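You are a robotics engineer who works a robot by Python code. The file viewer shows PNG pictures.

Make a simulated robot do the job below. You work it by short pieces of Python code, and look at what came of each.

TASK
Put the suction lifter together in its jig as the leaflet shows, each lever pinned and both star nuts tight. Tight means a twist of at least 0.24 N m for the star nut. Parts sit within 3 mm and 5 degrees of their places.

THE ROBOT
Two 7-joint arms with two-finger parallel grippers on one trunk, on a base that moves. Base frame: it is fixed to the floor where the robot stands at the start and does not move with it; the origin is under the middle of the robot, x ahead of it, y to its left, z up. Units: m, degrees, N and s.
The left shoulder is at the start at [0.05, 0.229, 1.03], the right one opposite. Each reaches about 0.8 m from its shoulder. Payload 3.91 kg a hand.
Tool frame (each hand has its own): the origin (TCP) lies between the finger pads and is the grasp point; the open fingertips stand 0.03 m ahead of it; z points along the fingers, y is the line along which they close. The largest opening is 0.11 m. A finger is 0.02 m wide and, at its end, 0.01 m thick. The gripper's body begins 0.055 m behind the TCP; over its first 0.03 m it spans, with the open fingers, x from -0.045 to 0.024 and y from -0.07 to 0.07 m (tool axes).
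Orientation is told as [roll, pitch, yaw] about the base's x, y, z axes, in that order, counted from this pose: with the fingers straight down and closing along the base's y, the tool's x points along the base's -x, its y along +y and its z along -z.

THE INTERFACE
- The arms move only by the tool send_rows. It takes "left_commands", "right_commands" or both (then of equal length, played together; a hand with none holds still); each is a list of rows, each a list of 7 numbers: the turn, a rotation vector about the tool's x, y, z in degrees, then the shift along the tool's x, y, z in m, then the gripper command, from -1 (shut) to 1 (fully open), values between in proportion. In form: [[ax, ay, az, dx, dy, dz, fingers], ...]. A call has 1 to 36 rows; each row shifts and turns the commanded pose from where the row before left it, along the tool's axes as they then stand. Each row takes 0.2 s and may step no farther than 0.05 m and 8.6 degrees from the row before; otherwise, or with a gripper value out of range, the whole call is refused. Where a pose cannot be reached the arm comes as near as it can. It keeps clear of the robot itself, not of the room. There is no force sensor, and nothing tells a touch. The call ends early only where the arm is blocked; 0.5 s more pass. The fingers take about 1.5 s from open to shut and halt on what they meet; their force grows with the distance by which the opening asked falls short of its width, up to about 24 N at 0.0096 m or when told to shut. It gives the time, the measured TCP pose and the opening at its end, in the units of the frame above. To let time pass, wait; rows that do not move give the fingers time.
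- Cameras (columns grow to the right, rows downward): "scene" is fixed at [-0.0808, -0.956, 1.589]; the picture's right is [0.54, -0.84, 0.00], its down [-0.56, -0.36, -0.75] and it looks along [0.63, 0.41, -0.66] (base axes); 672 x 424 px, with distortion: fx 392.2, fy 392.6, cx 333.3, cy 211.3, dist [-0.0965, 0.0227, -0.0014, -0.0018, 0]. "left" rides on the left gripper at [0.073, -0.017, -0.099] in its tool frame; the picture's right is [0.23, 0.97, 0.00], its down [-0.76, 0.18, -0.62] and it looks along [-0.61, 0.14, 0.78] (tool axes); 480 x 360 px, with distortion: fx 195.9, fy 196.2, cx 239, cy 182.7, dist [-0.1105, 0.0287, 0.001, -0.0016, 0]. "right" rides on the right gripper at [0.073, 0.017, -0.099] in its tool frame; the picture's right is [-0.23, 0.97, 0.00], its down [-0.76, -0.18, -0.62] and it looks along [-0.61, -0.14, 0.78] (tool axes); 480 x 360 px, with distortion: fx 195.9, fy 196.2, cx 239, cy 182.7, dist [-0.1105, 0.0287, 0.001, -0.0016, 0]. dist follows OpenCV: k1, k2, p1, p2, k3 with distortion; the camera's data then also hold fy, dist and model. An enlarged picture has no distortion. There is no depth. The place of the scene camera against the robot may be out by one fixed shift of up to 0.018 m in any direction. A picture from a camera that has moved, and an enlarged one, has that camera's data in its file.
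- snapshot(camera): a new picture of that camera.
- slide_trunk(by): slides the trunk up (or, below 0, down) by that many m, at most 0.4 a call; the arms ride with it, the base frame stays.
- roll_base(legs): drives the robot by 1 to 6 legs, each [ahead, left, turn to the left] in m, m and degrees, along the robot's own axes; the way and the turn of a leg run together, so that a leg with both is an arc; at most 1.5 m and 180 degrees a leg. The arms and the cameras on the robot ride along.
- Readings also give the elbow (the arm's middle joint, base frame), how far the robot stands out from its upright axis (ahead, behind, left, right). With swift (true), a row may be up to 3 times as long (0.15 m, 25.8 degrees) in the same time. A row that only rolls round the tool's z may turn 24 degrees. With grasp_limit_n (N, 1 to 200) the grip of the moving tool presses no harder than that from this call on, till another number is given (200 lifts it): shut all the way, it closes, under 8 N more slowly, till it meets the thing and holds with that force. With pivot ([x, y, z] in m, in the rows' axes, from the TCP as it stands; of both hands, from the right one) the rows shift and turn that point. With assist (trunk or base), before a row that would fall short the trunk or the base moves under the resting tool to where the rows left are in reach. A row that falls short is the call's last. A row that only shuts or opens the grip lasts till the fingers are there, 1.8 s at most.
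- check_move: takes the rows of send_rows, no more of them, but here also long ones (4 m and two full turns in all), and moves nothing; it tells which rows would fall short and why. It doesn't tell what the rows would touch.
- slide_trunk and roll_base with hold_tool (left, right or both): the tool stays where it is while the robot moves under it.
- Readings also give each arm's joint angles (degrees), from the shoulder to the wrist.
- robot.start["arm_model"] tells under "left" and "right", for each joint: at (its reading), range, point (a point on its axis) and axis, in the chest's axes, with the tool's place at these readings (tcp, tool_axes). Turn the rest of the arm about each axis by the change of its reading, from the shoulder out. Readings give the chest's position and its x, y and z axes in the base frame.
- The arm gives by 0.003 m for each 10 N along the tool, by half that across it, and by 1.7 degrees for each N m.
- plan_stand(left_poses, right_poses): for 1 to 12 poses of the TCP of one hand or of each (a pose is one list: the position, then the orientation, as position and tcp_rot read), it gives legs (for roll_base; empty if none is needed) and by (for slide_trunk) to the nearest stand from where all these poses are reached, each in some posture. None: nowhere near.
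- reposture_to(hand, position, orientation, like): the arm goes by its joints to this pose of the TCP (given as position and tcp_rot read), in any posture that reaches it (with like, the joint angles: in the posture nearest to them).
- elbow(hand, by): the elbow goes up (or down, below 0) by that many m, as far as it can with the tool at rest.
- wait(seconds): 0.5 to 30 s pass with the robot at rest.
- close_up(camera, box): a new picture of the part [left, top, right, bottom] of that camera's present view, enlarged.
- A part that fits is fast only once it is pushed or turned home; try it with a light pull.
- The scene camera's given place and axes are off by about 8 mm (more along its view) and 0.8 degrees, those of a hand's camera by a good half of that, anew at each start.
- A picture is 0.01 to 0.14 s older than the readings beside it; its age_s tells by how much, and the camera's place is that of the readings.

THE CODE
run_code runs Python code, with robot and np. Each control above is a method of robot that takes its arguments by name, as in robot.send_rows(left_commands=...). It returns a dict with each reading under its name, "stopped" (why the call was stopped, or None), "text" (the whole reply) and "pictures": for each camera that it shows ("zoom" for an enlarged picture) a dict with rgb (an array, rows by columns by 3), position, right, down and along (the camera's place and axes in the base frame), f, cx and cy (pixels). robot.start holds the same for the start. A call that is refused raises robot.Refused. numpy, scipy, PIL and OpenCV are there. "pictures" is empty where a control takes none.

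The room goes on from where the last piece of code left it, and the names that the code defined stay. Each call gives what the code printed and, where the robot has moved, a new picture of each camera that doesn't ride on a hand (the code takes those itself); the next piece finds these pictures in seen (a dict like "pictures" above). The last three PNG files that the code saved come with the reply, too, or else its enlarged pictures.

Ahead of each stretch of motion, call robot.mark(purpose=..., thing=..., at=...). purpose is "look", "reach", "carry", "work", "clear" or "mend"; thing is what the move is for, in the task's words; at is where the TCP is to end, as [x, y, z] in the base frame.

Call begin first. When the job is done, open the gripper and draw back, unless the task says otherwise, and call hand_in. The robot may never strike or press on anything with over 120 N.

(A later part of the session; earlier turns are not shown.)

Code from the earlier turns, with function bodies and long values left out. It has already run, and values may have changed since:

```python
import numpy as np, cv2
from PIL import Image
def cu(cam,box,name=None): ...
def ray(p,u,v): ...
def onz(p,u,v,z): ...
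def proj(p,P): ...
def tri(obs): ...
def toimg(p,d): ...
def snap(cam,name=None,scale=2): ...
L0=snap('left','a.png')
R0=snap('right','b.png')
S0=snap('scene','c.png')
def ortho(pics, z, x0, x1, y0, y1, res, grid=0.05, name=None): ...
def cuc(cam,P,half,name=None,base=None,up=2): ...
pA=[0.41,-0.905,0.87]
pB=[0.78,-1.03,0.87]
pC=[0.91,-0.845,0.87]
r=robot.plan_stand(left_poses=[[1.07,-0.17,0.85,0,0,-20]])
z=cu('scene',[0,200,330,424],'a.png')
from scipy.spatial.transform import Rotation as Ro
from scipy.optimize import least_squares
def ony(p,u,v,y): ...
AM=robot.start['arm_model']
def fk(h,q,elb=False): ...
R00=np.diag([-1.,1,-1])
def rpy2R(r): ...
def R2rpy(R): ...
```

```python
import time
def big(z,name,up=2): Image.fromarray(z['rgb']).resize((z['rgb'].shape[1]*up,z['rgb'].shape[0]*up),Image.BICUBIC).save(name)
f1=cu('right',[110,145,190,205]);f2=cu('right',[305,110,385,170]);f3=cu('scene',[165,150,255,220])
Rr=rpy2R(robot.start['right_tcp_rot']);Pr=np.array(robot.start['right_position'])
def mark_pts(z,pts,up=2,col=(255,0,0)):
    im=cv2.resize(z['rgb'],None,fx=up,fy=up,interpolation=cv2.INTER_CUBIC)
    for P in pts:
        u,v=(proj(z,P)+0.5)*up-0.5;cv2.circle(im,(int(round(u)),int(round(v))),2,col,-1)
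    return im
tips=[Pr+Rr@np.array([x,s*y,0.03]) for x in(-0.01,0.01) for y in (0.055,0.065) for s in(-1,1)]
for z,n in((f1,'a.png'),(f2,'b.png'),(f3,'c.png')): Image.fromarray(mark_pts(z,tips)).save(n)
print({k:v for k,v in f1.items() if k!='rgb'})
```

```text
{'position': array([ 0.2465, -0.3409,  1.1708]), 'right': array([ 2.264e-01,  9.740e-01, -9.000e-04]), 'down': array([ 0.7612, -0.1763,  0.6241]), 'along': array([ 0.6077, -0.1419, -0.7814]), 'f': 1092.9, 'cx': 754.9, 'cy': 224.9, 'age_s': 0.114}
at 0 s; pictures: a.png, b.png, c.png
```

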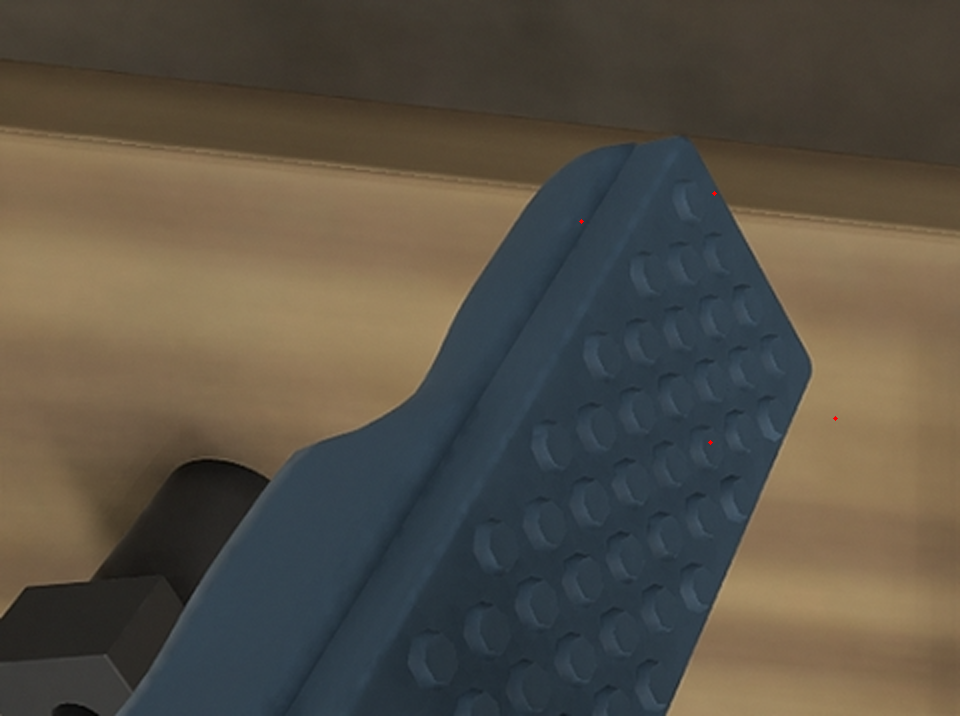

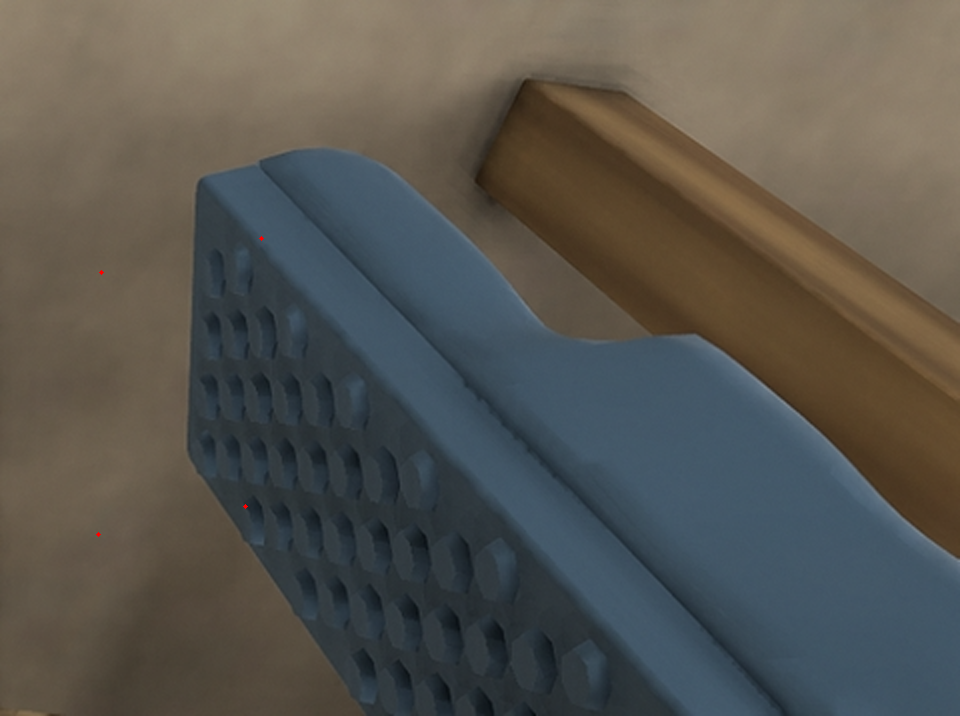

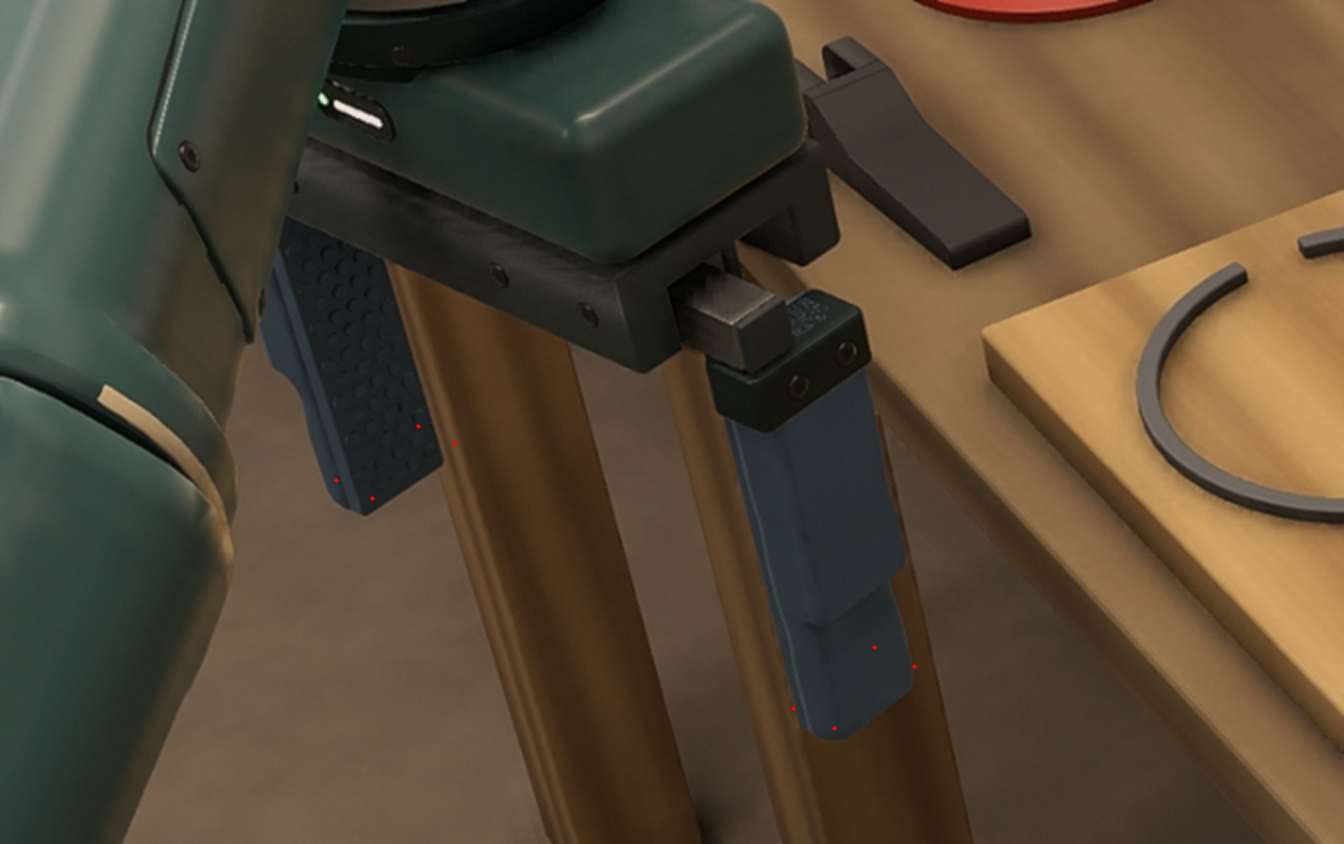

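```python
TH=np.radians(-20.2);Rt=Ro.from_rotvec([0,0,TH]).as_matrix()
def W(u,v,z): return Rt@np.array([u,v,z],float)
def TB(P): return Rt.T@np.asarray(P,float)
def Rz(d): return Ro.from_euler('z',d,degrees=True).as_matrix()
def Rdown(yaw_t): return Rt@Rz(yaw_t)@R00   # yaw in table frame
def ik(h,P,R,q0,w=2e-4):
    lo,hi=np.array(AM[h]['range']).T
    mid=(lo+hi)/2
    def f(q):
        p,r=fk(h,q);return np.r_[(p-P),0.2*Ro.from_matrix(r@R.T).as_rotvec(),w*((q-mid)/(hi-lo)*2)**3*10]
    s=least_squares(f,np.clip(q0,lo+1.01,hi-1.01),bounds=(lo+1,hi-1),max_nfev=60)
    return s.x,np.linalg.norm(s.fun[:6])
def reach(h,stand,P,R,q0=None):
    u,v,hd,dz=stand
    Rb=Rt@Rz(hd);c=W(u,v,1.03+dz)
    q0=np.array(AM[h]['at']) if q0 is None else q0
    return ik(h,Rb.T@(P-c),Rb.T@R,q0)
for n,P in dict(A=[0.41,-0.905],B=[0.78,-1.03],C=[0.91,-0.845]).items(): print(n,TB(P+[0]))
print('waist',ony(z,40,195,-0.05), ony(z,80,180,0.0), 'chestlow',ony(z,60,160,0.0))
tg=[('A',0.70,-0.707,0.875,0),('B',1.089,-0.695,0.875,5),('C',1.147,-0.477,0.875,93),('R1',0.75,-0.225,0.90,90),('R2',0.69,0.005,0.90,90),('R3',0.82,0.005,0.90,90),('R1-',0.75,-0.225,0.90,-90),('R3-',0.82,0.005,0.90,-90),('S1',0.915,-0.375,0.87,0),('S3',0.95,-0.66,0.87,0)]
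for st in [(0.5,-0.25,0,0),(0.45,-0.3,20,0),(0.42,-0.35,35,0)]:
    print(st)
    for n,u,v,zz_,yw in tg:
        q,e=reach('right',st,W(u,v,zz_),Rdown(yw));print(' ',n,np.round(q),round(e,4))
```

```text
A [ 0.69727701 -0.70776392  0.        ]
B [ 1.0876817  -0.69731522  0.        ]
C [ 1.14580563 -0.47880524  0.        ]
waist [ 0.39874321 -0.05        0.90818946] [0.44842835 0.         0.86549314] chestlow [ 4.41791411e-01 -1.11022302e-16  8.82369552e-01]
(0.5, -0.25, 0, 0)
  A [  68.  125.  -69.  134.  -79.   83. -169.] 0.0
  B [ -65.  135.   48.   62.  -68.   75. -171.] 0.035
  C [ -56.  146.   32.  101. -120.   28. -171.] 0.165
  R1 [ -65.  146.   82.  137.  -72.   64. -170.] 0.0856
  R2 [ -65.  146.   82.  140.  -76.   38. -165.] 0.2734
  R3 [ -65.  146.   78.  131.  -80.   39. -171.] 0.267
  R1- [-65. 146.  82. 137. -72.  64.  10.] 0.0856
  R3- [-65. 146.  77. 129. -76.  39.   4.] 0.2666
  S1 [ -63.  146.   64.  111.  -73.   73. -111.] 0.0001
  S3 [ -41.  121.   28.   95.  -68.   72. -160.] 0.0
(0.45, -0.3, 20, 0)
  A [  96.  146.  -82.  140.  -85.  101. -166.] 0.0002
  B [ -65.  110.   60.   64.  -81.   87. -171.] 0.0128
  C [ -43.  146.    3.  101. -110.   17. -171.] 0.1431
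  R1 [ -65.  146.   79.  129.  -72.   72. -158.] 0.0418
  R2 [ -65.  146.   77.  128.  -76.   43. -158.] 0.2253
  R3 [ -65.  146.   73.  116.  -75.   46. -171.] 0.2062
  R1- [-65. 146.  79. 129. -72.  72.  22.] 0.0418
  R3- [-65. 146.  73. 116. -75.  46.   9.] 0.2061
  S1 [ -48.  135.   43.  115.  -68.   67. -107.] 0.0
  S3 [ -26.   83.   37.  103.  -94.  102. -150.] 0.0
(0.42, -0.35, 35, 0)
  A [ 100.  146.  -82.  141.  -84.  114. -150.] 0.0515
  B [ -24.   94.   26.   67.  -88.   93. -171.] 0.0013
  C [ -35.  146.  -17.  102. -106.    8. -171.] 0.1325
  R1 [ -65.  146.   76.  123.  -72.   79. -150.] 0.0046
  R2 [ -65.  146.   74.  118.  -75.   49. -154.] 0.1818
  R3 [ -65.  146.   70.  105.  -74.   52. -168.] 0.1565
  R1- [-65. 146.  76. 123. -72.  79.  30.] 0.0046
  R3- [-65. 146.  70. 105. -74.  52.  12.] 0.1564
  S1 [ -36.  124.   29.  118.  -70.   68. -103.] 0.0
  S3 [ -47.   67.   68.  108. -100.  112. -149.] 0.0
at 0 s; pictures: none, as the robot has not moved
```

```python
zleg=cu('scene',[0,200,330,424])
print('waist',ony(zleg,40,195,-0.05), ony(zleg,80,180,0.0), 'chestlow',ony(zleg,60,160,-0.05),ony(zleg,150,178,-0.22))
seeds={'right':[[100,10,66,90,68,100,0],[80,40,-60,90,-60,100,-90],[0,100,20,100,-60,100,-120],[80,30,-60,90,-60,100,60],[90,20,-70,80,-70,90,0]],
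       'left':[[109,10,-66,92,-68,110,-88],[80,40,-60,90,-60,100,60],[0,100,20,100,-60,100,-120]]}
def reach2(h,st,P,R):
    best=None
    for s in seeds[h]:
        q,e=reach(h,st,P,R,np.array(s,float))
        lo,hi=np.array(AM[h]['range']).T;m=np.minimum(q-lo,hi-q).min()
        c=e*1000-min(m,25)*0.02
        if best is None or c<best[0]:best=(c,q,e,m)
    return best[1:]
for st in [(0.5,-0.25,0,0),(0.45,-0.3,20,0)]:
    print(st)
    for n,u,v,zz_,yw in tg:
        q,e,m=reach2('right',st,W(u,v,zz_),Rdown(yw));print(' ',n,np.round(q),round(e,4),round(m))
r=robot.check_move(right_commands=[[0,0,0,-0.2,0.2,0.15,1],[0,0,90,-0.1,0.1,0.0,1]]);print(r)
```

```text
waist [-0.08372983 -0.05        0.86291979] [-0.04280341  0.          0.80732495] chestlow [-0.04566849 -0.05        0.8916034 ] [-0.00385334 -0.22        0.93438664]
(0.5, -0.25, 0, 0)
  A [123.  -7. 102. 134.  69.  63.  62.] 0.0 10
  B [ 98.   1. 101.  43.  76.  88. 132.] 0.0 24
  C [ 95.  15. -98.  31. -82.  91. 103.] 0.0 24
  R1 [ 107.    9.  -91.  122.  -74.   83. -158.] 0.0 14
  R2 [ 111.  -22.  -90.   92.  -72.   72. -157.] 0.0523 1
  R3 [ 100.  -22.  -88.   74.  -83.   84. -171.] 0.0373 1
  R1- [115.   9. -96. 122. -70.  76.  20.] 0.0 22
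  R3- [102. -22. -90.  72. -78.  82.   4.] 0.0353 1
  S1 [ 105.   37. -102.  110.  -80.   83. -109.] 0.0 32
  S3 [  98.   71.  -95.   95.  -87.   93. -156.] 0.0 16
(0.45, -0.3, 20, 0)
  A [118.   9.  88. 140.  73.  68.  54.] 0.0 4
  B [102.  13. 101.  59.  73.  84. 126.] 0.0 31
  C [  98.   41. -100.   48.  -82.   90.  113.] 0.0 25
  R1 [ 108.   23.  -94.  122.  -75.   84. -152.] 0.0 20
  R2 [ 105.  -22.  -92.   71.  -75.   87. -158.] 0.0001 1
  R3 [ 118.  -22. -123.   54.  -42.   75.  171.] 0.0044 1
  R1- [113.  22. -99. 122. -72.  79.  26.] 0.0 22
  R3- [103. -18. -97.  54. -74.  89.   0.] 0.0 5
  S1 [ 103.   56. -100.  115.  -83.   88. -102.] 0.0 27
  S3 [  16.  104.  -22.  103.  -78.   82. -152.] 0.0 20
{'stopped': None, 'text': 'right hand would fall short: row 1, 2 (row 1: joint 1, 2 at its end (1 is at the shoulder); short by 0.017 m and 0.0 degrees; another posture of the arm reaches the last pose; with assist the robot looks for a place from which the rows are in reach)', 'right hand would fall short': 'row 1, 2 (row 1: joint 1, 2 at its end (1 is at the shoulder); short by 0.017 m and 0.0 degrees; another posture of the arm reaches the last pose; with assist the robot looks for a place from which the rows are in reach)', 'pictures': {}}
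at 0 s; pictures: scene, 067_zoom.png
```

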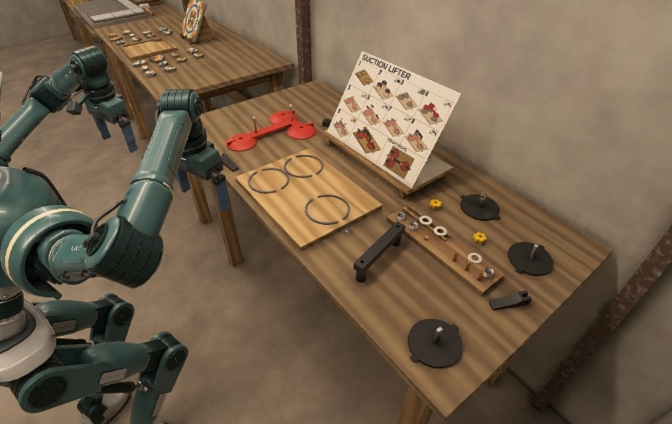

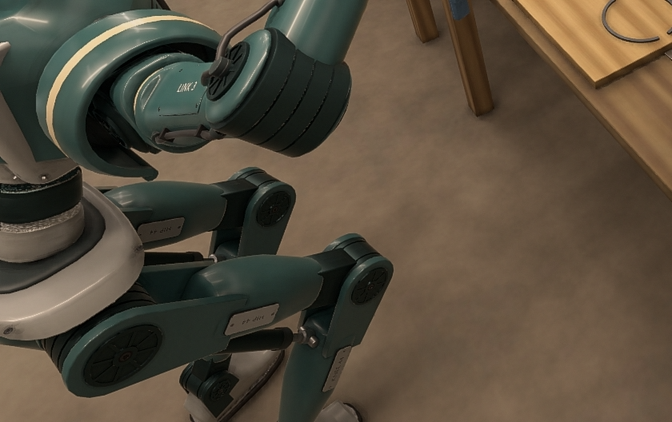

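```python
def _rot(a,t):
    K=np.array([[0,-a[2],a[1]],[a[2],0,-a[0]],[-a[1],a[0],0]]);return np.eye(3)+np.sin(t)*K+(1-np.cos(t))*K@K
AX={h:np.array(AM[h]['axis'])/np.linalg.norm(AM[h]['axis'],axis=1)[:,None] for h in AM};PT={h:np.array(AM[h]['point']) for h in AM}
def fkj(h,q):
    m=AM[h];R=np.eye(3);t=np.zeros(3);A=[];Pp=[]
    for i in range(7):
        a=AX[h][i];p=PT[h][i];A.append(R@a);Pp.append(R@p+t)
        Ri=_rot(a,np.radians(q[i]-m['at'][i]));t=R@(p-Ri@p)+t;R=R@Ri
    P=R@np.array(m['tcp'])+t;A=np.array(A);Pp=np.array(Pp)
    return P,R@np.array(m['tool_axes']).T,np.vstack([np.cross(A,P-Pp).T,A.T]),Pp
for h in AM:
    P,R,J,Pp=fkj(h,np.zeros(7));print(h,P.round(3),R.round(2).tolist(),J[3:].T.round(2).tolist(),Pp.round(3).tolist())
def ikf(h,P,R,q0,it=60):
    lo,hi=np.array(AM[h]['range']).T;q=np.array(q0,float)
    for k in range(it):
        p,r,J,Pp=fkj(h,q);e=np.r_[P-p,0.25*Ro.from_matrix(R@r.T).as_rotvec()];J=J*np.r_[1,1,1,.25,.25,.25][:,None]
        Ji=J.T@np.linalg.inv(J@J.T+1e-4*np.eye(6))
        g=(np.exp(-(q-lo)/15)-np.exp(-(hi-q)/15))*0.5
        dq=Ji@e+((np.eye(7)-np.linalg.pinv(J)@J)@g if k<it-8 else 0)
        dq*=min(1,0.3/max(1e-9,np.abs(dq).max()));q=np.clip(q+np.degrees(dq),lo,hi)
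    p,r,J,Pp=fkj(h,q);e=np.linalg.norm(np.r_[P-p,0.25*Ro.from_matrix(R@r.T).as_rotvec()])
    return q,e,np.minimum(q-lo,hi-q).min(),Pp[3]
def rs(h,st,P,R,q7s=(-90,90),q0=None):
    u,v,hd,dz=st;Rb=Rt@Rz(hd);c=W(u,v,1.03+dz);best=None
    for s in ([q0] if q0 is not None else [[100,25,-85,90,-75,90,a] for a in q7s]):
        q,e,m,E=ikf(h,Rb.T@(P-c),Rb.T@R,s)
        if best is None or e*1000-m*.01<best[1]*1000-best[2]*.01: best=(q,e,m,TB(Rb@E+c))
    return best
tg=[('A',0.70,-0.707,0.875,0),('B',1.089,-0.695,0.875,5),('C',1.147,-0.477,0.875,93),('C-',1.147,-0.477,0.875,-87),('R1',0.75,-0.225,0.90,90),('R2',0.69,0.005,0.90,90),('R3',0.82,0.005,0.90,90),('R1-',0.75,-0.225,0.90,-90),('R2-',0.69,0.005,0.90,-90),('R3-',0.82,0.005,0.90,-90),('S1',0.915,-0.375,0.87,0),('S3',0.95,-0.66,0.87,0)]
for st in [(0.43,-0.27,30,0),(0.40,-0.3,45,0)]:
    print(st, 'shoulder',np.array(st[:2])+(Rz(st[2])@[0.05,-0.229,0])[:2])
    for n,u,v,zz_,yw in tg:
        q,e,m,E=rs('right',st,W(u,v,zz_),Rdown(yw));print(' ',n,np.round(q),round(e,4),round(m),E.round(2))
```

```text
left [ 0.05   0.229 -0.8  ] [[-1.0, -0.0, -0.0], [-0.0, 1.0, 0.0], [0.0, 0.0, -1.0]] [[0.0, -1.0, 0.0], [1.0, 0.0, -0.0], [0.0, 0.0, 1.0], [-0.0, -1.0, 0.0], [0.0, 0.0, 1.0], [-0.0, -1.0, -0.0], [0.0, -0.0, 1.0]] [[0.05, 0.165, 0.0], [0.05, 0.229, 0.0], [0.05, 0.229, -0.093], [0.07, 0.229, -0.31], [0.05, 0.229, -0.406], [0.05, 0.229, -0.61], [0.05, 0.229, -0.665]]
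right [ 0.05  -0.229 -0.8  ] [[-1.0, -0.0, -0.0], [-0.0, 1.0, -0.0], [0.0, -0.0, -1.0]] [[0.0, -1.0, 0.0], [-1.0, 0.0, -0.0], [0.0, 0.0, -1.0], [0.0, -1.0, -0.0], [-0.0, 0.0, -1.0], [0.0, -1.0, -0.0], [-0.0, -0.0, -1.0]] [[0.05, -0.165, 0.0], [0.05, -0.229, 0.0], [0.05, -0.229, -0.093], [0.07, -0.229, -0.31], [0.05, -0.229, -0.406], [0.05, -0.229, -0.61], [0.05, -0.229, -0.665]]
(0.43, -0.27, 30, 0) shoulder [ 0.58780127 -0.44331982]
  A [  99.  147.  -81.  133.  -88.  105. -172.] 0.0719 0 [ 0.47 -0.73  0.99]
  B [  99.   83.  -93.   54.  -93.   95. -172.] 0.0533 0 [ 0.79 -0.68  1.04]
  C [ 101.   60. -103.   54.  -84.   91.  111.] 0.0 24 [ 0.86 -0.58  1.06]
  C- [ 101.   60. -103.   54.  -84.   91.  -69.] 0.0 24 [ 0.86 -0.58  1.06]
  R1 [ 110.   42.  -96.  133.  -75.   85. -150.] 0.0 11 [ 0.88 -0.49  1.11]
  R2 [ 106.   -3.  -95.   89.  -74.   85. -149.] 0.0 20 [ 0.83 -0.26  1.11]
  R3 [ 100.    4.  -93.   75.  -80.   91. -170.] 0.0 2 [ 0.85 -0.29  1.08]
  R1- [ 115.   41. -102.  133.  -73.   81.   29.] 0.0 11 [ 0.88 -0.49  1.13]
  R2- [110.  -4. -99.  89. -70.  81.  29.] 0.0 19 [ 0.82 -0.26  1.13]
  R3- [ 107.    3. -102.   75.  -71.   84.    9.] 0.0 26 [ 0.85 -0.29  1.12]
  S1 [ 102.   77.  -97.  121.  -85.   92. -106.] 0.0 23 [ 0.81 -0.66  1.05]
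  S3 [  61.  112.  -67.  100.  -80.   85. -161.] 0.0 11 [ 0.66 -0.74  1.09]
(0.4, -0.3, 45, 0) shoulder [ 0.59728279 -0.42657211]
  A [ 114.  147.  -70.  137.  -90.  115. -172.] 0.2042 0 [ 0.56 -0.72  0.93]
  B [  63.  101.  -66.   54.  -85.   91. -172.] 0.0616 0 [ 0.79 -0.67  1.06]
  C [100.  78. -96.  58. -90.  94. 111.] 0.0 21 [ 0.87 -0.58  1.04]
  C- [100.  79. -96.  58. -90.  94. -69.] 0.0 21 [ 0.87 -0.58  1.04]
  R1 [ 111.   59.  -99.  137.  -75.   89. -147.] 0.0 7 [ 0.9  -0.49  1.09]
  R2 [ 107.   13.  -99.   94.  -74.   84. -146.] 0.0 26 [ 0.84 -0.25  1.12]
  R3 [ 101.   22.  -96.   81.  -79.   90. -166.] 0.0 6 [ 0.87 -0.29  1.09]
  R1- [ 115.   58. -102.  137.  -75.   87.   32.] 0.0 7 [ 0.89 -0.49  1.1 ]
  R2- [ 110.   12. -103.   94.  -71.   81.   33.] 0.0 34 [ 0.84 -0.25  1.13]
  R3- [ 108.   21. -105.   81.  -72.   84.   12.] 0.0 31 [ 0.86 -0.29  1.11]
  S1 [  66.   97.  -62.  124.  -85.   92. -107.] 0.0 20 [ 0.81 -0.66  1.05]
  S3 [  73.  129.  -80.  100.  -80.   85. -163.] 0.0 9 [ 0.66 -0.73  1.08]
at 0 s; pictures: none, as the robot has not moved
```

```python
tg=[('A',0.70,-0.707,0.875,-180),('B',1.089,-0.695,0.875,-175),('C',1.147,-0.477,0.875,-87),('Ch',1.147,-0.477,0.93,-87),('R1',0.75,-0.225,0.90,-90),('R2',0.69,0.005,0.90,-90),('R3',0.82,0.005,0.90,-90),('S1',0.915,-0.375,0.87,-90),('S3',0.95,-0.66,0.87,-90),('L1',0.93,-0.745,0.86,-120)]
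tl=[('body',0.83,0.28,0.87,0),('bodyJ',0.755,-0.11,0.89,90),('bodyJh',0.755,-0.11,0.96,90),('L2',0.64,0.19,0.86,90),('L3',1.06,0.21,0.86,90)]
for st in [(0.47,-0.26,14,0),(0.47,-0.26,14,0.05)]:
    print(st, 'shoulder',np.array(st[:2])+(Rz(st[2])@[0.05,-0.229,0])[:2])
    for h,T in (('right',tg),('left',tl)):
      for n,u,v,zz_,yw in T:
        q,e,m,E=rs(h,st,W(u,v,zz_),Rdown(yw));print(' ',n,np.round(q),round(e,4),round(m),E.round(2))
```

```text
(0.47, -0.26, 14, 0) shoulder [ 0.5739149  -0.47010163]
  A [ 78. 143. -79. 135. -80.  86.   7.] 0.0 4 [ 0.4  -0.72  1.08]
  B [ 101.   63. -102.   53.  -85.   91.   -2.] 0.0 24 [ 0.79 -0.69  1.06]
  C [  99.   38. -104.   48.  -79.   89.  -70.] 0.0 26 [ 0.86 -0.58  1.07]
  Ch [ 106.   35. -107.   44.  -75.   94.  -72.] 0.0 21 [ 0.86 -0.57  1.1 ]
  R1 [115.  22. -99. 127. -71.  76.  25.] 0.0 17 [ 0.86 -0.5   1.15]
  R2 [110. -22. -94.  80. -70.  82.  24.] 0.0 1 [ 0.8  -0.27  1.12]
  R3 [105. -17. -97.  64. -72.  86.   4.] 0.0 6 [ 0.82 -0.3   1.1 ]
  S1 [ 107.   54. -104.  116.  -82.   85.  -16.] 0.0 28 [ 0.82 -0.66  1.08]
  S3 [ 85.  90. -80. 100. -89.  95. -66.] 0.0 20 [ 0.67 -0.77  1.03]
  L1 [ 64.  98. -64.  93. -86.  90. -50.] 0.0 25 [ 0.63 -0.77  1.05]
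  body [  99.   67.  -97.   85.  -87.   92. -172.] 0.0206 0 [0.53 0.28 1.05]
  bodyJ [ 113.   31. -102.  127.  -74.   79.  -12.] 0.0 17 [0.68 0.18 1.13]
  bodyJh [123.  32. -99. 123. -61.  83. -17.] 0.0 21 [0.65 0.17 1.18]
  L2 [ 60. 103. -59. 133. -84.  87. -73.] 0.0 11 [0.35 0.26 1.07]
  L3 [  92.   18.  -92.   21.  -88.   90. -101.] 0.0305 19 [0.74 0.12 1.04]
(0.47, -0.26, 14, 0.05) shoulder [ 0.5739149  -0.47010163]
  A [ 64. 142. -86. 135. -84.  66.   7.] 0.0 5 [ 0.42 -0.72  1.18]
  B [ 92.  64. -98.  54. -86.  86.  -1.] 0.0 29 [ 0.79 -0.69  1.08]
  C [  93.   38. -100.   48.  -83.   85.  -69.] 0.0 30 [ 0.86 -0.58  1.09]
  Ch [ 100.   37. -104.   48.  -79.   89.  -70.] 0.0 26 [ 0.86 -0.58  1.12]
  R1 [ 107.   21. -103.  128.  -81.   75.   29.] 0.0 16 [ 0.87 -0.49  1.16]
  R2 [100. -23. -95.  81. -80.  83.  27.] 0.0 0 [ 0.81 -0.27  1.12]
  R3 [ 97. -17. -97.  65. -80.  85.   5.] 0.0 6 [ 0.83 -0.29  1.12]
  S1 [  97.   55. -102.  117.  -89.   82.  -15.] 0.0 27 [ 0.82 -0.66  1.1 ]
  S3 [ 78.  90. -81. 100. -91.  87. -66.] 0.0 28 [ 0.67 -0.77  1.08]
  L1 [ 66.  97. -74.  93. -87.  82. -50.] 0.0 33 [ 0.63 -0.77  1.09]
  body [  92.   67.  -96.   85.  -89.   86. -172.] 0.0201 0 [0.53 0.28 1.08]
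  bodyJ [ 104.   31. -104.  128.  -84.   77.   -9.] 0.0 16 [0.69 0.18 1.14]
  bodyJh [ 116.   31. -101.  126.  -70.   79.  -13.] 0.0 18 [0.67 0.17 1.2 ]
  L2 [ 63. 102. -73. 133. -93.  80. -72.] 0.0 11 [0.35 0.26 1.1 ]
  L3 [  88.   18.  -92.   22.  -88.   85. -100.] 0.0311 20 [0.74 0.12 1.07]
at 0 s; pictures: none, as the robot has not moved
```

```python
import itertools
tg=[('A',0.70,-0.707,0.90,-180,0),('B',1.089,-0.695,0.89,-175,0),('C',1.147,-0.477,0.89,-87,-70),('R1',0.75,-0.225,0.90,-90,20),('R2',0.69,0.005,0.91,-90,20),('R3',0.82,0.005,0.91,-90,0)]
res=[];t0=time.time()
for us,vs,hd in itertools.product((0.53,0.55,0.57),(-0.48,-0.45,-0.42),(5,10,15,20)):
    off=(Rz(hd)@[0.05,-0.229,0])[:2];st=(us-off[0],vs-off[1],hd,0.02)
    ms=[]
    for n,u,v,zz_,yw,q7 in tg:
        q,e,m,E=rs('right',st,W(u,v,zz_),Rdown(yw),q7s=(q7,));ms.append(round(m-e*1000))
    res.append((min(ms),np.round(st,3),ms))
res.sort(key=lambda a:-a[0])
for r in res[:8]:print(r)
print(time.time()-t0)
```

```text
(8, array([ 0.442, -0.212, 15.   ,  0.02 ]), [8, 21, 24, 11, 12, 17])
(7, array([ 0.405, -0.252, 20.   ,  0.02 ]), [7, 9, 7, 19, 13, 16])
(7, array([ 0.442, -0.242, 15.   ,  0.02 ]), [8, 24, 25, 16, 7, 11])
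(7, array([ 0.461, -0.203, 10.   ,  0.02 ]), [12, 21, 24, 11, 7, 12])
(5, array([ 0.481, -0.203, 10.   ,  0.02 ]), [8, 24, 26, 9, 5, 12])
(4, array([ 0.405, -0.222, 20.   ,  0.02 ]), [7, 4, 7, 15, 18, 22])
(4, array([ 0.425, -0.282, 20.   ,  0.02 ]), [4, 24, 25, 21, 6, 9])
(4, array([ 0.462, -0.242, 15.   ,  0.02 ]), [4, 24, 26, 13, 5, 11])
9.688656568527222
at 0 s; pictures: none, as the robot has not moved
```

```python
from scipy.spatial.transform import Slerp
cmd={h:(np.array(robot.start[h+'_position']),rpy2R(robot.start[h+'_tcp_rot'])) for h in('left','right')}
grip={'left':1.0,'right':1.0};last=dict(robot.start);LOG=[]
def g_of(gap): return float(np.clip(gap/0.055-1,-1,1))
def path(P0,R0,wps,g0,step=0.04,rstep=7.5,blend=0.03,slow_end=True):
    """wps: list of (P,R,grip or None). Polyline with rounded corners, sampled to rows."""
    Ps=[np.array(P0)]+[np.array(w[0],float) for w in wps];Rs=[R0]+[w[1] for w in wps]
    Gs=[g0]
    for w in wps: Gs.append(Gs[-1] if len(w)<3 or w[2] is None else w[2])
    st=[(w[3] if len(w)>3 else step) for w in wps]
    n=len(wps);dP=[];dR=[];dG=[];T=[]
    for i in range(n):
        a=np.degrees(Ro.from_matrix(Rs[i].T@Rs[i+1]).magnitude())
        T.append(max(np.linalg.norm(Ps[i+1]-Ps[i])/st[i],a/rstep,1.0))
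    t=np.r_[0,np.cumsum(T)];N=int(np.ceil(t[-1]-1e-6));ts=np.linspace(0,t[-1],N+1)[1:]
    sl=Slerp(t,Ro.from_matrix(np.array(Rs)));out=[];Pa=np.array(Ps)
    for s in ts:
        P=np.array([np.interp(s,t,Pa[:,k]) for k in range(3)])
        for i in range(1,n):   # parabolic corner blend
            v0=(Ps[i]-Ps[i-1])/T[i-1];v1=(Ps[i+1]-Ps[i])/T[i]
            b=min(T[i-1]/2,T[i]/2,blend/max(np.linalg.norm(v0),np.linalg.norm(v1),1e-6))
            if b>0 and abs(s-t[i])<b: P=Ps[i]+v0*(s-t[i])+(v1-v0)*(s-t[i]+b)**2/(4*b)
        out.append((P,sl(min(s,t[-1])).as_matrix(),float(np.interp(s,t,Gs))))
    return out
def to_rows(P0,R0,poses):
    rows=[];P,R=P0,R0
    for p,r,g in poses:
        rows.append([float(x) for x in np.r_[Ro.from_matrix(R.T@r).as_rotvec(degrees=True),R.T@(p-P),np.clip(g,-1,1)]]);P,R=p,r
    return rows
def chk(h,wps,**k):
    rows=to_rows(*cmd[h],[(w[0],w[1],1.0) for w in wps]);return robot.check_move(**{h+'_commands':rows})['text']
def emu(st,u,v,z,yw,mirror=False,R=None):
    Rb=Rt@Rz(st[2]);c=W(st[0],st[1],st[3]);P=Rb.T@(W(u,v,z)-c);R=Rb.T@(Rdown(yw) if R is None else R)
    if mirror: M=np.diag([1,-1,1.]);P=M@P;R=M@R@M
    return P,R
st=(0.44,-0.22,15,0)
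seq=[(0.85,-0.5,1.0,-60),(0.72,-0.707,0.95,-180),(0.70,-0.707,0.875,-180),(0.70,-0.707,0.96,-180),(0.8,-0.4,0.97,-130),(0.75,-0.225,0.93,-90),(0.75,-0.225,0.89,-90),(0.9,-0.5,0.98,-130),(1.089,-0.695,0.93,-175),(1.089,-0.695,0.875,-175),(0.9,-0.5,0.98,-130),(0.69,0.005,0.97,-90),(0.69,0.005,0.89,-90)]
print(chk('left',[emu(st,*s,mirror=True) for s in seq]))
seq=[(0.95,-0.4,1.0,-60),(1.147,-0.477,0.95,-87),(1.147,-0.477,0.875,-87),(0.9,-0.45,0.98,-90),(0.82,0.005,0.97,-90),(0.82,0.005,0.89,-90)]
print(chk('left',[emu(st,*s,mirror=True) for s in seq]))
print(W(0.44,-0.22,0))
```

```text
left hand would fall short: row 2, 3, 4, 5 (row 2: joint 1, 6 at its end (1 is at the shoulder); short by 0.216 m and 103.0 degrees; another posture of the arm reaches the last pose; with assist the robot looks for a place from which the rows are in reach)
every row is in reach
[ 0.33697133 -0.35839967  0.        ]
at 0 s; pictures: scene
```

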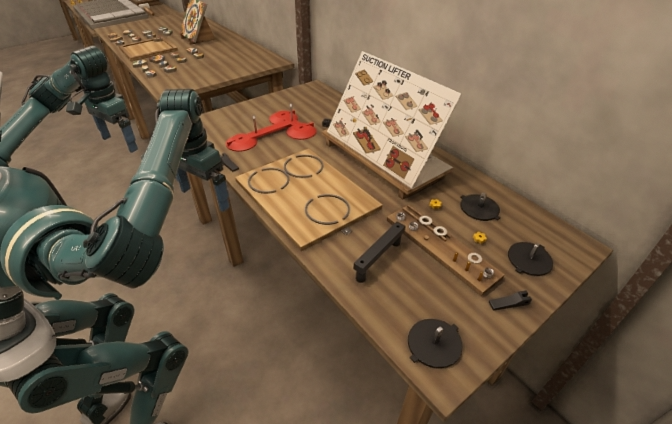

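```python
for st in [(0.38,-0.38,0,0),(0.36,-0.36,5,0),(0.33,-0.33,10,0),(0.33,-0.3,0,0)]:
    seq=[(0.69,-0.707,0.96,0),(0.70,-0.707,0.875,0),(0.70,-0.707,0.96,0),(0.76,-0.45,0.98,-50),(0.75,-0.225,0.93,-90),(0.75,-0.225,0.89,-90)]
    print(st,'R:',chk('right',[emu(st,*s) for s in seq])[:150])
    print(st,'L:',chk('left',[emu(st,*s,mirror=True) for s in seq])[:150])
    print([np.round(rs('right',st,W(*s[:3]),Rdown(s[3]))[0]).tolist() for s in (seq[1],seq[-1])])
st=(0.44,-0.22,15,0)
seq=[(0.75,-0.225,0.95,-90),(0.9,-0.5,0.98,-130),(1.089,-0.695,0.95,-175),(1.089,-0.695,0.875,-175),(0.9,-0.5,0.98,-130),(0.69,0.005,0.97,-90),(0.69,0.005,0.89,-90),(0.95,-0.4,1.0,-90),(1.147,-0.477,0.95,-87),(1.147,-0.477,0.875,-87),(0.9,-0.45,0.98,-90),(0.82,0.005,0.97,-90),(0.82,0.005,0.89,-90)]
print(chk('left',[emu(st,*s,mirror=True) for s in seq]))
```

```text
(0.38, -0.38, 0, 0) R: right hand would fall short: row 4, 5, 6 (row 4: the arm would meet the other arm; short by 0.044 m and 8.0 degrees; the last pose is in reach with th
(0.38, -0.38, 0, 0) L: every row is in reach
[[97.0, 84.0, -90.0, 131.0, -85.0, 95.0, -132.0], [106.0, -13.0, -98.0, 77.0, -72.0, 83.0, -3.0]]
(0.36, -0.36, 5, 0) R: right hand would fall short: row 5, 6 (row 5: joint 2 at its end (1 is at the shoulder); short by 0.208 m and 36.0 degrees; the last pose is in reach 
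(0.36, -0.36, 5, 0) L: every row is in reach
[[79.0, 92.0, -72.0, 129.0, -85.0, 95.0, -138.0], [107.0, -3.0, -100.0, 83.0, -72.0, 82.0, -2.0]]
(0.33, -0.33, 10, 0) R: right hand would fall short: row 5, 6 (row 5: the arm would meet the other arm; short by 0.085 m and 15.0 degrees; another posture of the arm reaches 
(0.33, -0.33, 10, 0) L: every row is in reach
[[60.0, 102.0, -56.0, 123.0, -83.0, 90.0, -147.0], [108.0, 8.0, -102.0, 89.0, -72.0, 81.0, -3.0]]
(0.33, -0.3, 0, 0) R: right hand would fall short: row 5, 6 (row 5: joint 1, 2 at its end (1 is at the shoulder); short by 0.194 m and 33.0 degrees; another posture of the 
(0.33, -0.3, 0, 0) L: every row is in reach
[[95.0, 84.0, -88.0, 114.0, -87.0, 96.0, -151.0], [107.0, 1.0, -101.0, 84.0, -72.0, 82.0, -10.0]]
left hand would fall short: row 3 (row 3: the arm is stretched; short by 0.005 m and 1.0 degrees; another posture of the arm reaches the last pose; with assist the robot looks for a place from which the rows are in reach)
at 0 s; pictures: scene
```

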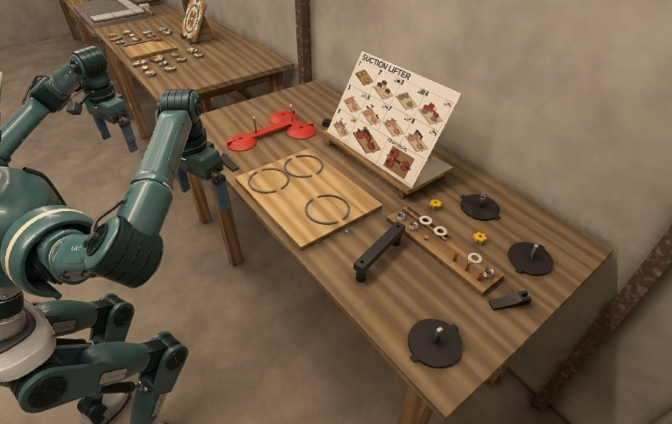

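```python
PICS={}
def mosaic(cam,name,box=None,F=None):
    p0=robot.snapshot(camera=cam)['pictures'][cam];h,w=p0['rgb'].shape[:2]
    if box is None: box=[0,0,480,290] if cam!='scene' else [170,30,640,424]
    tw,th=(80,60) if cam!='scene' else (112,70)
    F=F or (1100. if cam!='scene' else 2300.)
    xs=np.linspace(box[0],max(box[0],box[2]-tw),max(1,int(np.ceil((box[2]-box[0]-tw)/(tw*0.82)))+1))
    ys=np.linspace(box[1],max(box[1],box[3]-th),max(1,int(np.ceil((box[3]-box[1]-th)/(th*0.82)))+1))
    tl=[cu(cam,[x,y,min(w,x+tw),min(h,y+th)]) for x in xs for y in ys]
    ex=np.array([[(-t['cx'])/t['f'],(-t['cy'])/t['f'],(t['rgb'].shape[1]-1-t['cx'])/t['f'],(t['rgb'].shape[0]-1-t['cy'])/t['f']] for t in tl])
    x0,y0=ex[:,0].min(),ex[:,1].min();Wd,Hd=int((ex[:,2].max()-x0)*F),int((ex[:,3].max()-y0)*F)
    cx,cy=-x0*F,-y0*F;out=np.zeros((Hd,Wd,3),np.float32);wt=np.zeros((Hd,Wd,1),np.float32)
    for t,e in zip(tl,ex):
        a,b,c,d=max(0,int(e[0]*F+cx)),max(0,int(e[1]*F+cy)),min(Wd,int(e[2]*F+cx)+1),min(Hd,int(e[3]*F+cy)+1)
        s=F/t['f'];M=np.array([[s,0,cx-s*t['cx']-a],[0,s,cy-s*t['cy']-b]])
        hh,ww=t['rgb'].shape[:2];m=np.minimum(np.minimum(np.arange(ww),np.arange(ww)[::-1])[None],np.minimum(np.arange(hh),np.arange(hh)[::-1])[:,None]).astype(np.float32)
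        m=np.clip(m-2,0,30)
        im=cv2.warpAffine(t['rgb'].astype(np.float32),M,(c-a,d-b),flags=cv2.INTER_CUBIC,borderMode=cv2.BORDER_REPLICATE);mm=cv2.warpAffine(m,M,(c-a,d-b))[...,None]
        out[b:d,a:c]+=im*mm;wt[b:d,a:c]+=mm
    p={k:np.array(p0[k]) for k in('position','right','down','along')}
    p.update(rgb=np.clip(out/np.maximum(wt,1e-4),0,255).astype(np.uint8),f=F,cx=cx,cy=cy,cam=cam,name=name,raw=p0['rgb'])
    if cam!='scene': p.update(tcp=np.array(last[cam+'_position']),rot=rpy2R(last[cam+'_tcp_rot']),gap=last[cam+'_finger_gap'],cmd=cmd[cam])
    PICS[name]=p;return p
t0=time.time()
mosaic('scene','S0',box=[30,30,640,424]);mosaic('right','R0');mosaic('left','L0')
print(time.time()-t0,[PICS[k]['rgb'].shape for k in PICS])
Image.fromarray(PICS['L0']['rgb']).resize((PICS['L0']['rgb'].shape[1]//3,PICS['L0']['rgb'].shape[0]//3),Image.LANCZOS).save('a.png')
```

```text
91.15756130218506 [(2508, 3889, 3), (1836, 3019, 3), (1836, 3019, 3)]
at 0 s; pictures: a.png
```

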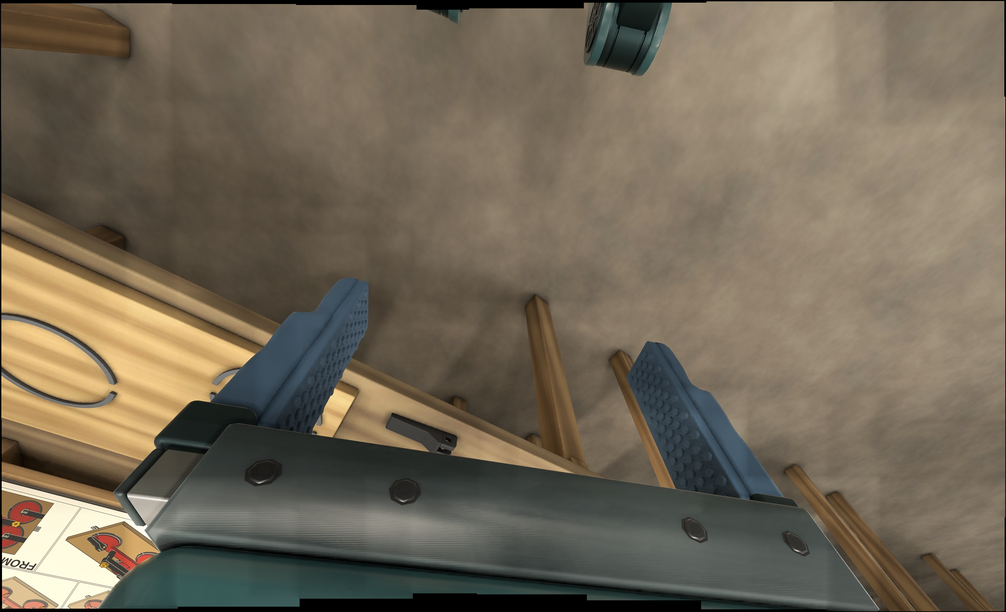

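```python
def upd(r):
    global last
    last={**last,**{k:v for k,v in r.items() if k!='pictures'}}
def resync():
    for h in cmd: cmd[h]=(np.array(last[h+'_position']),rpy2R(last[h+'_tcp_rot']))
def stand_now():
    x,y,hd=last['robot x, y, heading'];p=TB([x,y,0]);return (round(p[0],4),round(p[1],4),round(hd-np.degrees(TH),2),round(last['chest position'][2]-1.03,4))
def leg_to(u,v,hd):
    x,y,h0=last['robot x, y, heading'];d=Rz(-h0)@(W(u,v,0)-[x,y,0]);a=np.radians(hd+np.degrees(TH)-h0)
    V=np.eye(2) if abs(a)<1e-4 else np.array([[np.sin(a),-(1-np.cos(a))],[1-np.cos(a),np.sin(a)]])/a
    s=np.linalg.solve(V,d[:2]);return [float(s[0]),float(s[1]),float(np.degrees(a))]
def tr(R): return np.round(R2rpy(Rt.T@R),2)
def status(hs=('left','right')):
    for h in hs:
        P=np.array(last[h+'_position']);R=rpy2R(last[h+'_tcp_rot'])
        print(h,'T',TB(P).round(4),tr(R),'gap',last[h+'_finger_gap'],'| read-cmd mm',(TB(P-cmd[h][0])*1000).round(1),Ro.from_matrix(Rt.T@R@cmd[h][1].T@Rt).as_rotvec(degrees=True).round(2),'q',last[h+'_joint angles'])
    print('t',last['t'],'stand',stand_now(),'stopped',last['stopped'])
def roll(u,v,hd,**k):
    r=robot.roll_base(legs=[leg_to(u,v,hd)],**k);upd(r);resync();status();return r
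robot.mark(purpose='reach',thing='first suction pad',at=[float(x) for x in W(0.68,-0.757,1.07)])
print(leg_to(0.36,-0.40,0))
r=roll(0.36,-0.40,0);print(r['text'])
```

```text
[0.2863343923277801, -0.4621660393635504, -20.3]
left T [ 0.7146 -0.4056  1.0837] [ 0.  -0.1  0.2] gap 0.11 | read-cmd mm [0. 0. 0.] [0. 0. 0.] q [109.2, 9.7, -66.0, 91.9, -68.2, 115.2, -88.9]
right T [ 0.6844 -0.7567  1.0728] [0.  0.  0.2] gap 0.11 | read-cmd mm [0. 0. 0.] [0. 0. 0.] q [-0.4, 117.4, 29.0, 110.7, -53.3, 103.5, -147.5]
t 4.6 stand (np.float64(0.3612), np.float64(-0.4024), np.float64(0.4), 0.0006) stopped None
t: 4.6
left_position: [0.5306, -0.6274, 1.0837]
left_tcp_rot: [0.0, -0.1, -20.0]
left_finger_gap: 0.11
left_joint angles: [109.2, 9.7, -66.0, 91.9, -68.2, 115.2, -88.9]
left_elbow: [0.6103, -0.3713, 1.1378]
right_position: [0.381, -0.9465, 1.0728]
right_tcp_rot: [0.0, 0.0, -20.0]
right_finger_gap: 0.11
right_joint angles: [-0.4, 117.4, 29.0, 110.7, -53.3, 103.5, -147.5]
right_elbow: [0.0964, -0.9949, 1.181]
trunk travel left (down, up): [-0.25, 0.253]
robot x, y, heading: [0.2, -0.5024, -19.8]
stands out: [0.409, 0.295, 0.326, 0.572]
chest position: [0.2008, -0.5005, 1.0306]
chest axes: [[0.9398, -0.3417, 0.0002], [0.3417, 0.9398, -0.0002], [-0.0001, 0.0003, 1.0]]
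at 5 s; pictures: scene
```

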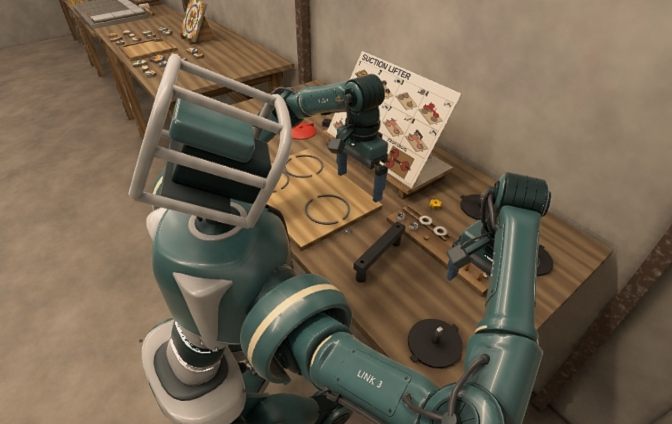

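```python
def small(p,name,k=3): Image.fromarray(p['rgb']).resize((p['rgb'].shape[1]//k,p['rgb'].shape[0]//k),Image.LANCZOS).save(name)
small(mosaic('right','R1',box=[0,0,480,260]),'a.png');small(mosaic('left','L1',box=[0,0,480,260]),'b.png')
mosaic('scene','S1',box=[290,130,520,300])
for n in('R0','R1','L0','L1'):
    p=PICS[n];Rc=np.array([p['right'],p['down'],p['along']]).T
    print(n,(p['rot'].T@(p['position']-p['tcp'])).round(4),(p['rot'].T@Rc).round(4).tolist())
```

```text
R0 [ 0.0751  0.0164 -0.0982] [[-0.2264, -0.7623, -0.6063], [0.974, -0.1763, -0.1419], [0.0013, -0.6228, 0.7825]]
R1 [ 0.0745  0.0164 -0.0988] [[-0.2278, -0.7623, -0.6058], [0.9737, -0.1776, -0.1427], [0.0012, -0.6224, 0.7827]]
L0 [ 0.0721 -0.0173 -0.0978] [[0.2272, -0.762, -0.6065], [0.9739, 0.1773, 0.1421], [-0.0009, -0.6228, 0.7823]]
L1 [ 0.0743 -0.0159 -0.0975] [[0.2269, -0.7618, -0.6067], [0.9738, 0.1775, 0.1415], [-0.0002, -0.623, 0.7823]]
at 5 s; pictures: a.png, b.png
```

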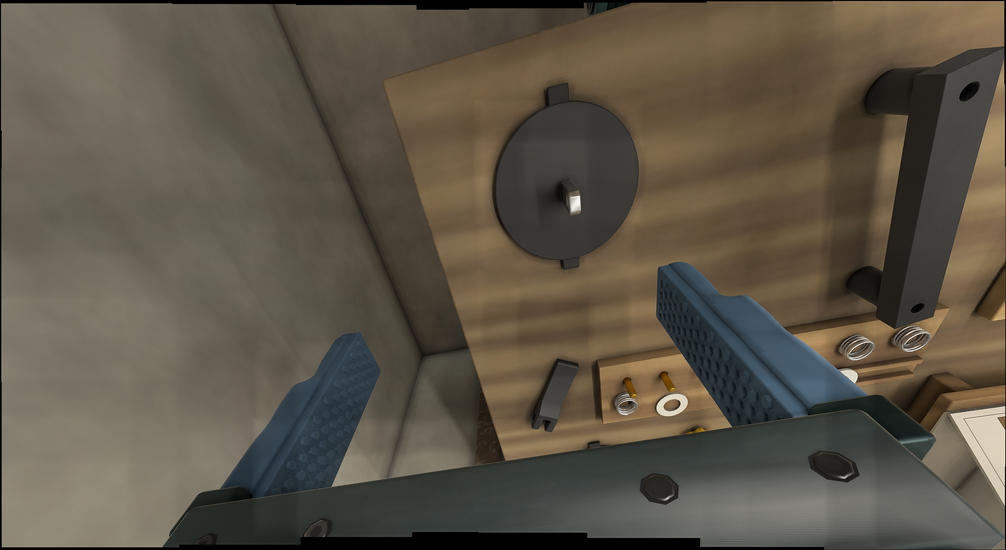

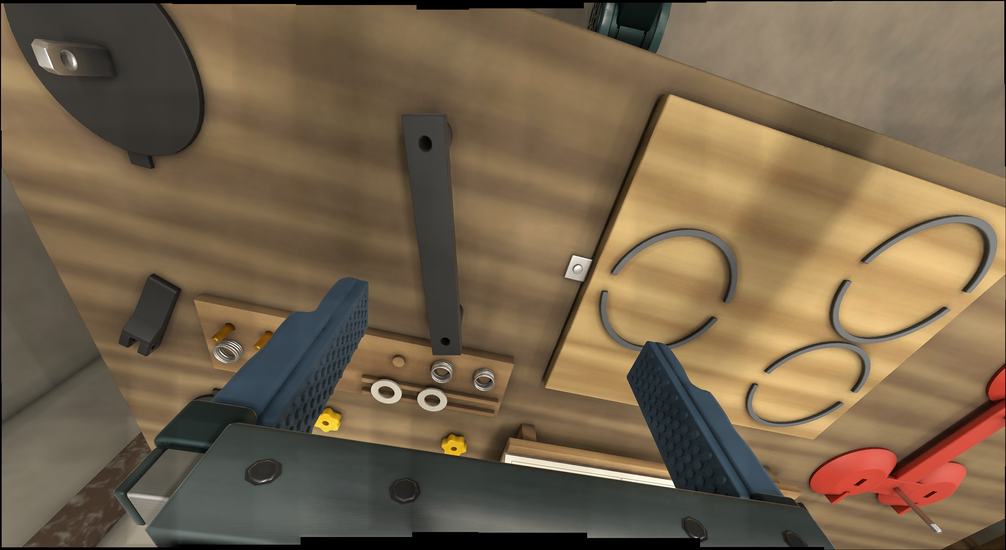

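```python
CAL={c:np.zeros(6) for c in('scene','left','right')};PERT={}
def cal(p,c=None,pe=None):
    """calibrated camera dict in the TABLE frame"""
    if isinstance(p,str):p=PICS[p]
    c=CAL[p['cam']] if c is None else c; pe=PERT.get(p['name'],np.zeros(6)) if pe is None else pe
    Rc=np.array([p['right'],p['down'],p['along']]).T;U_,_,V_=np.linalg.svd(Rc);Rc=Rt.T@U_@V_
    pos=Rt.T@p['position']+Rc@c[:3]+pe[:3];Rc=Ro.from_rotvec(pe[3:]).as_matrix()@Rc@Ro.from_rotvec(c[3:]).as_matrix()
    return dict(position=pos,right=Rc[:,0],down=Rc[:,1],along=Rc[:,2],f=p['f'],cx=p['cx'],cy=p['cy'],rgb=p['rgb'],name=p['name'])
def top(n,z,u,v,hu,hv,res=0.0004,grid=0.02,name=None): return ortho([cal(n)],z,u-hu,u+hu,v-hv,v+hv,res,grid,name)
top('S0',0.835,0.755,-0.11,0.16,0.24,0.0003,0.02,'a.png')
top('S0',0.835,0.99,-0.56,0.14,0.27,0.0003,0.02,'b.png')
top('L1',0.835,0.8,-0.3,0.26,0.45,0.0005,0.05,'c.png');
```

```text
at 5 s; pictures: a.png, b.png, c.png
```

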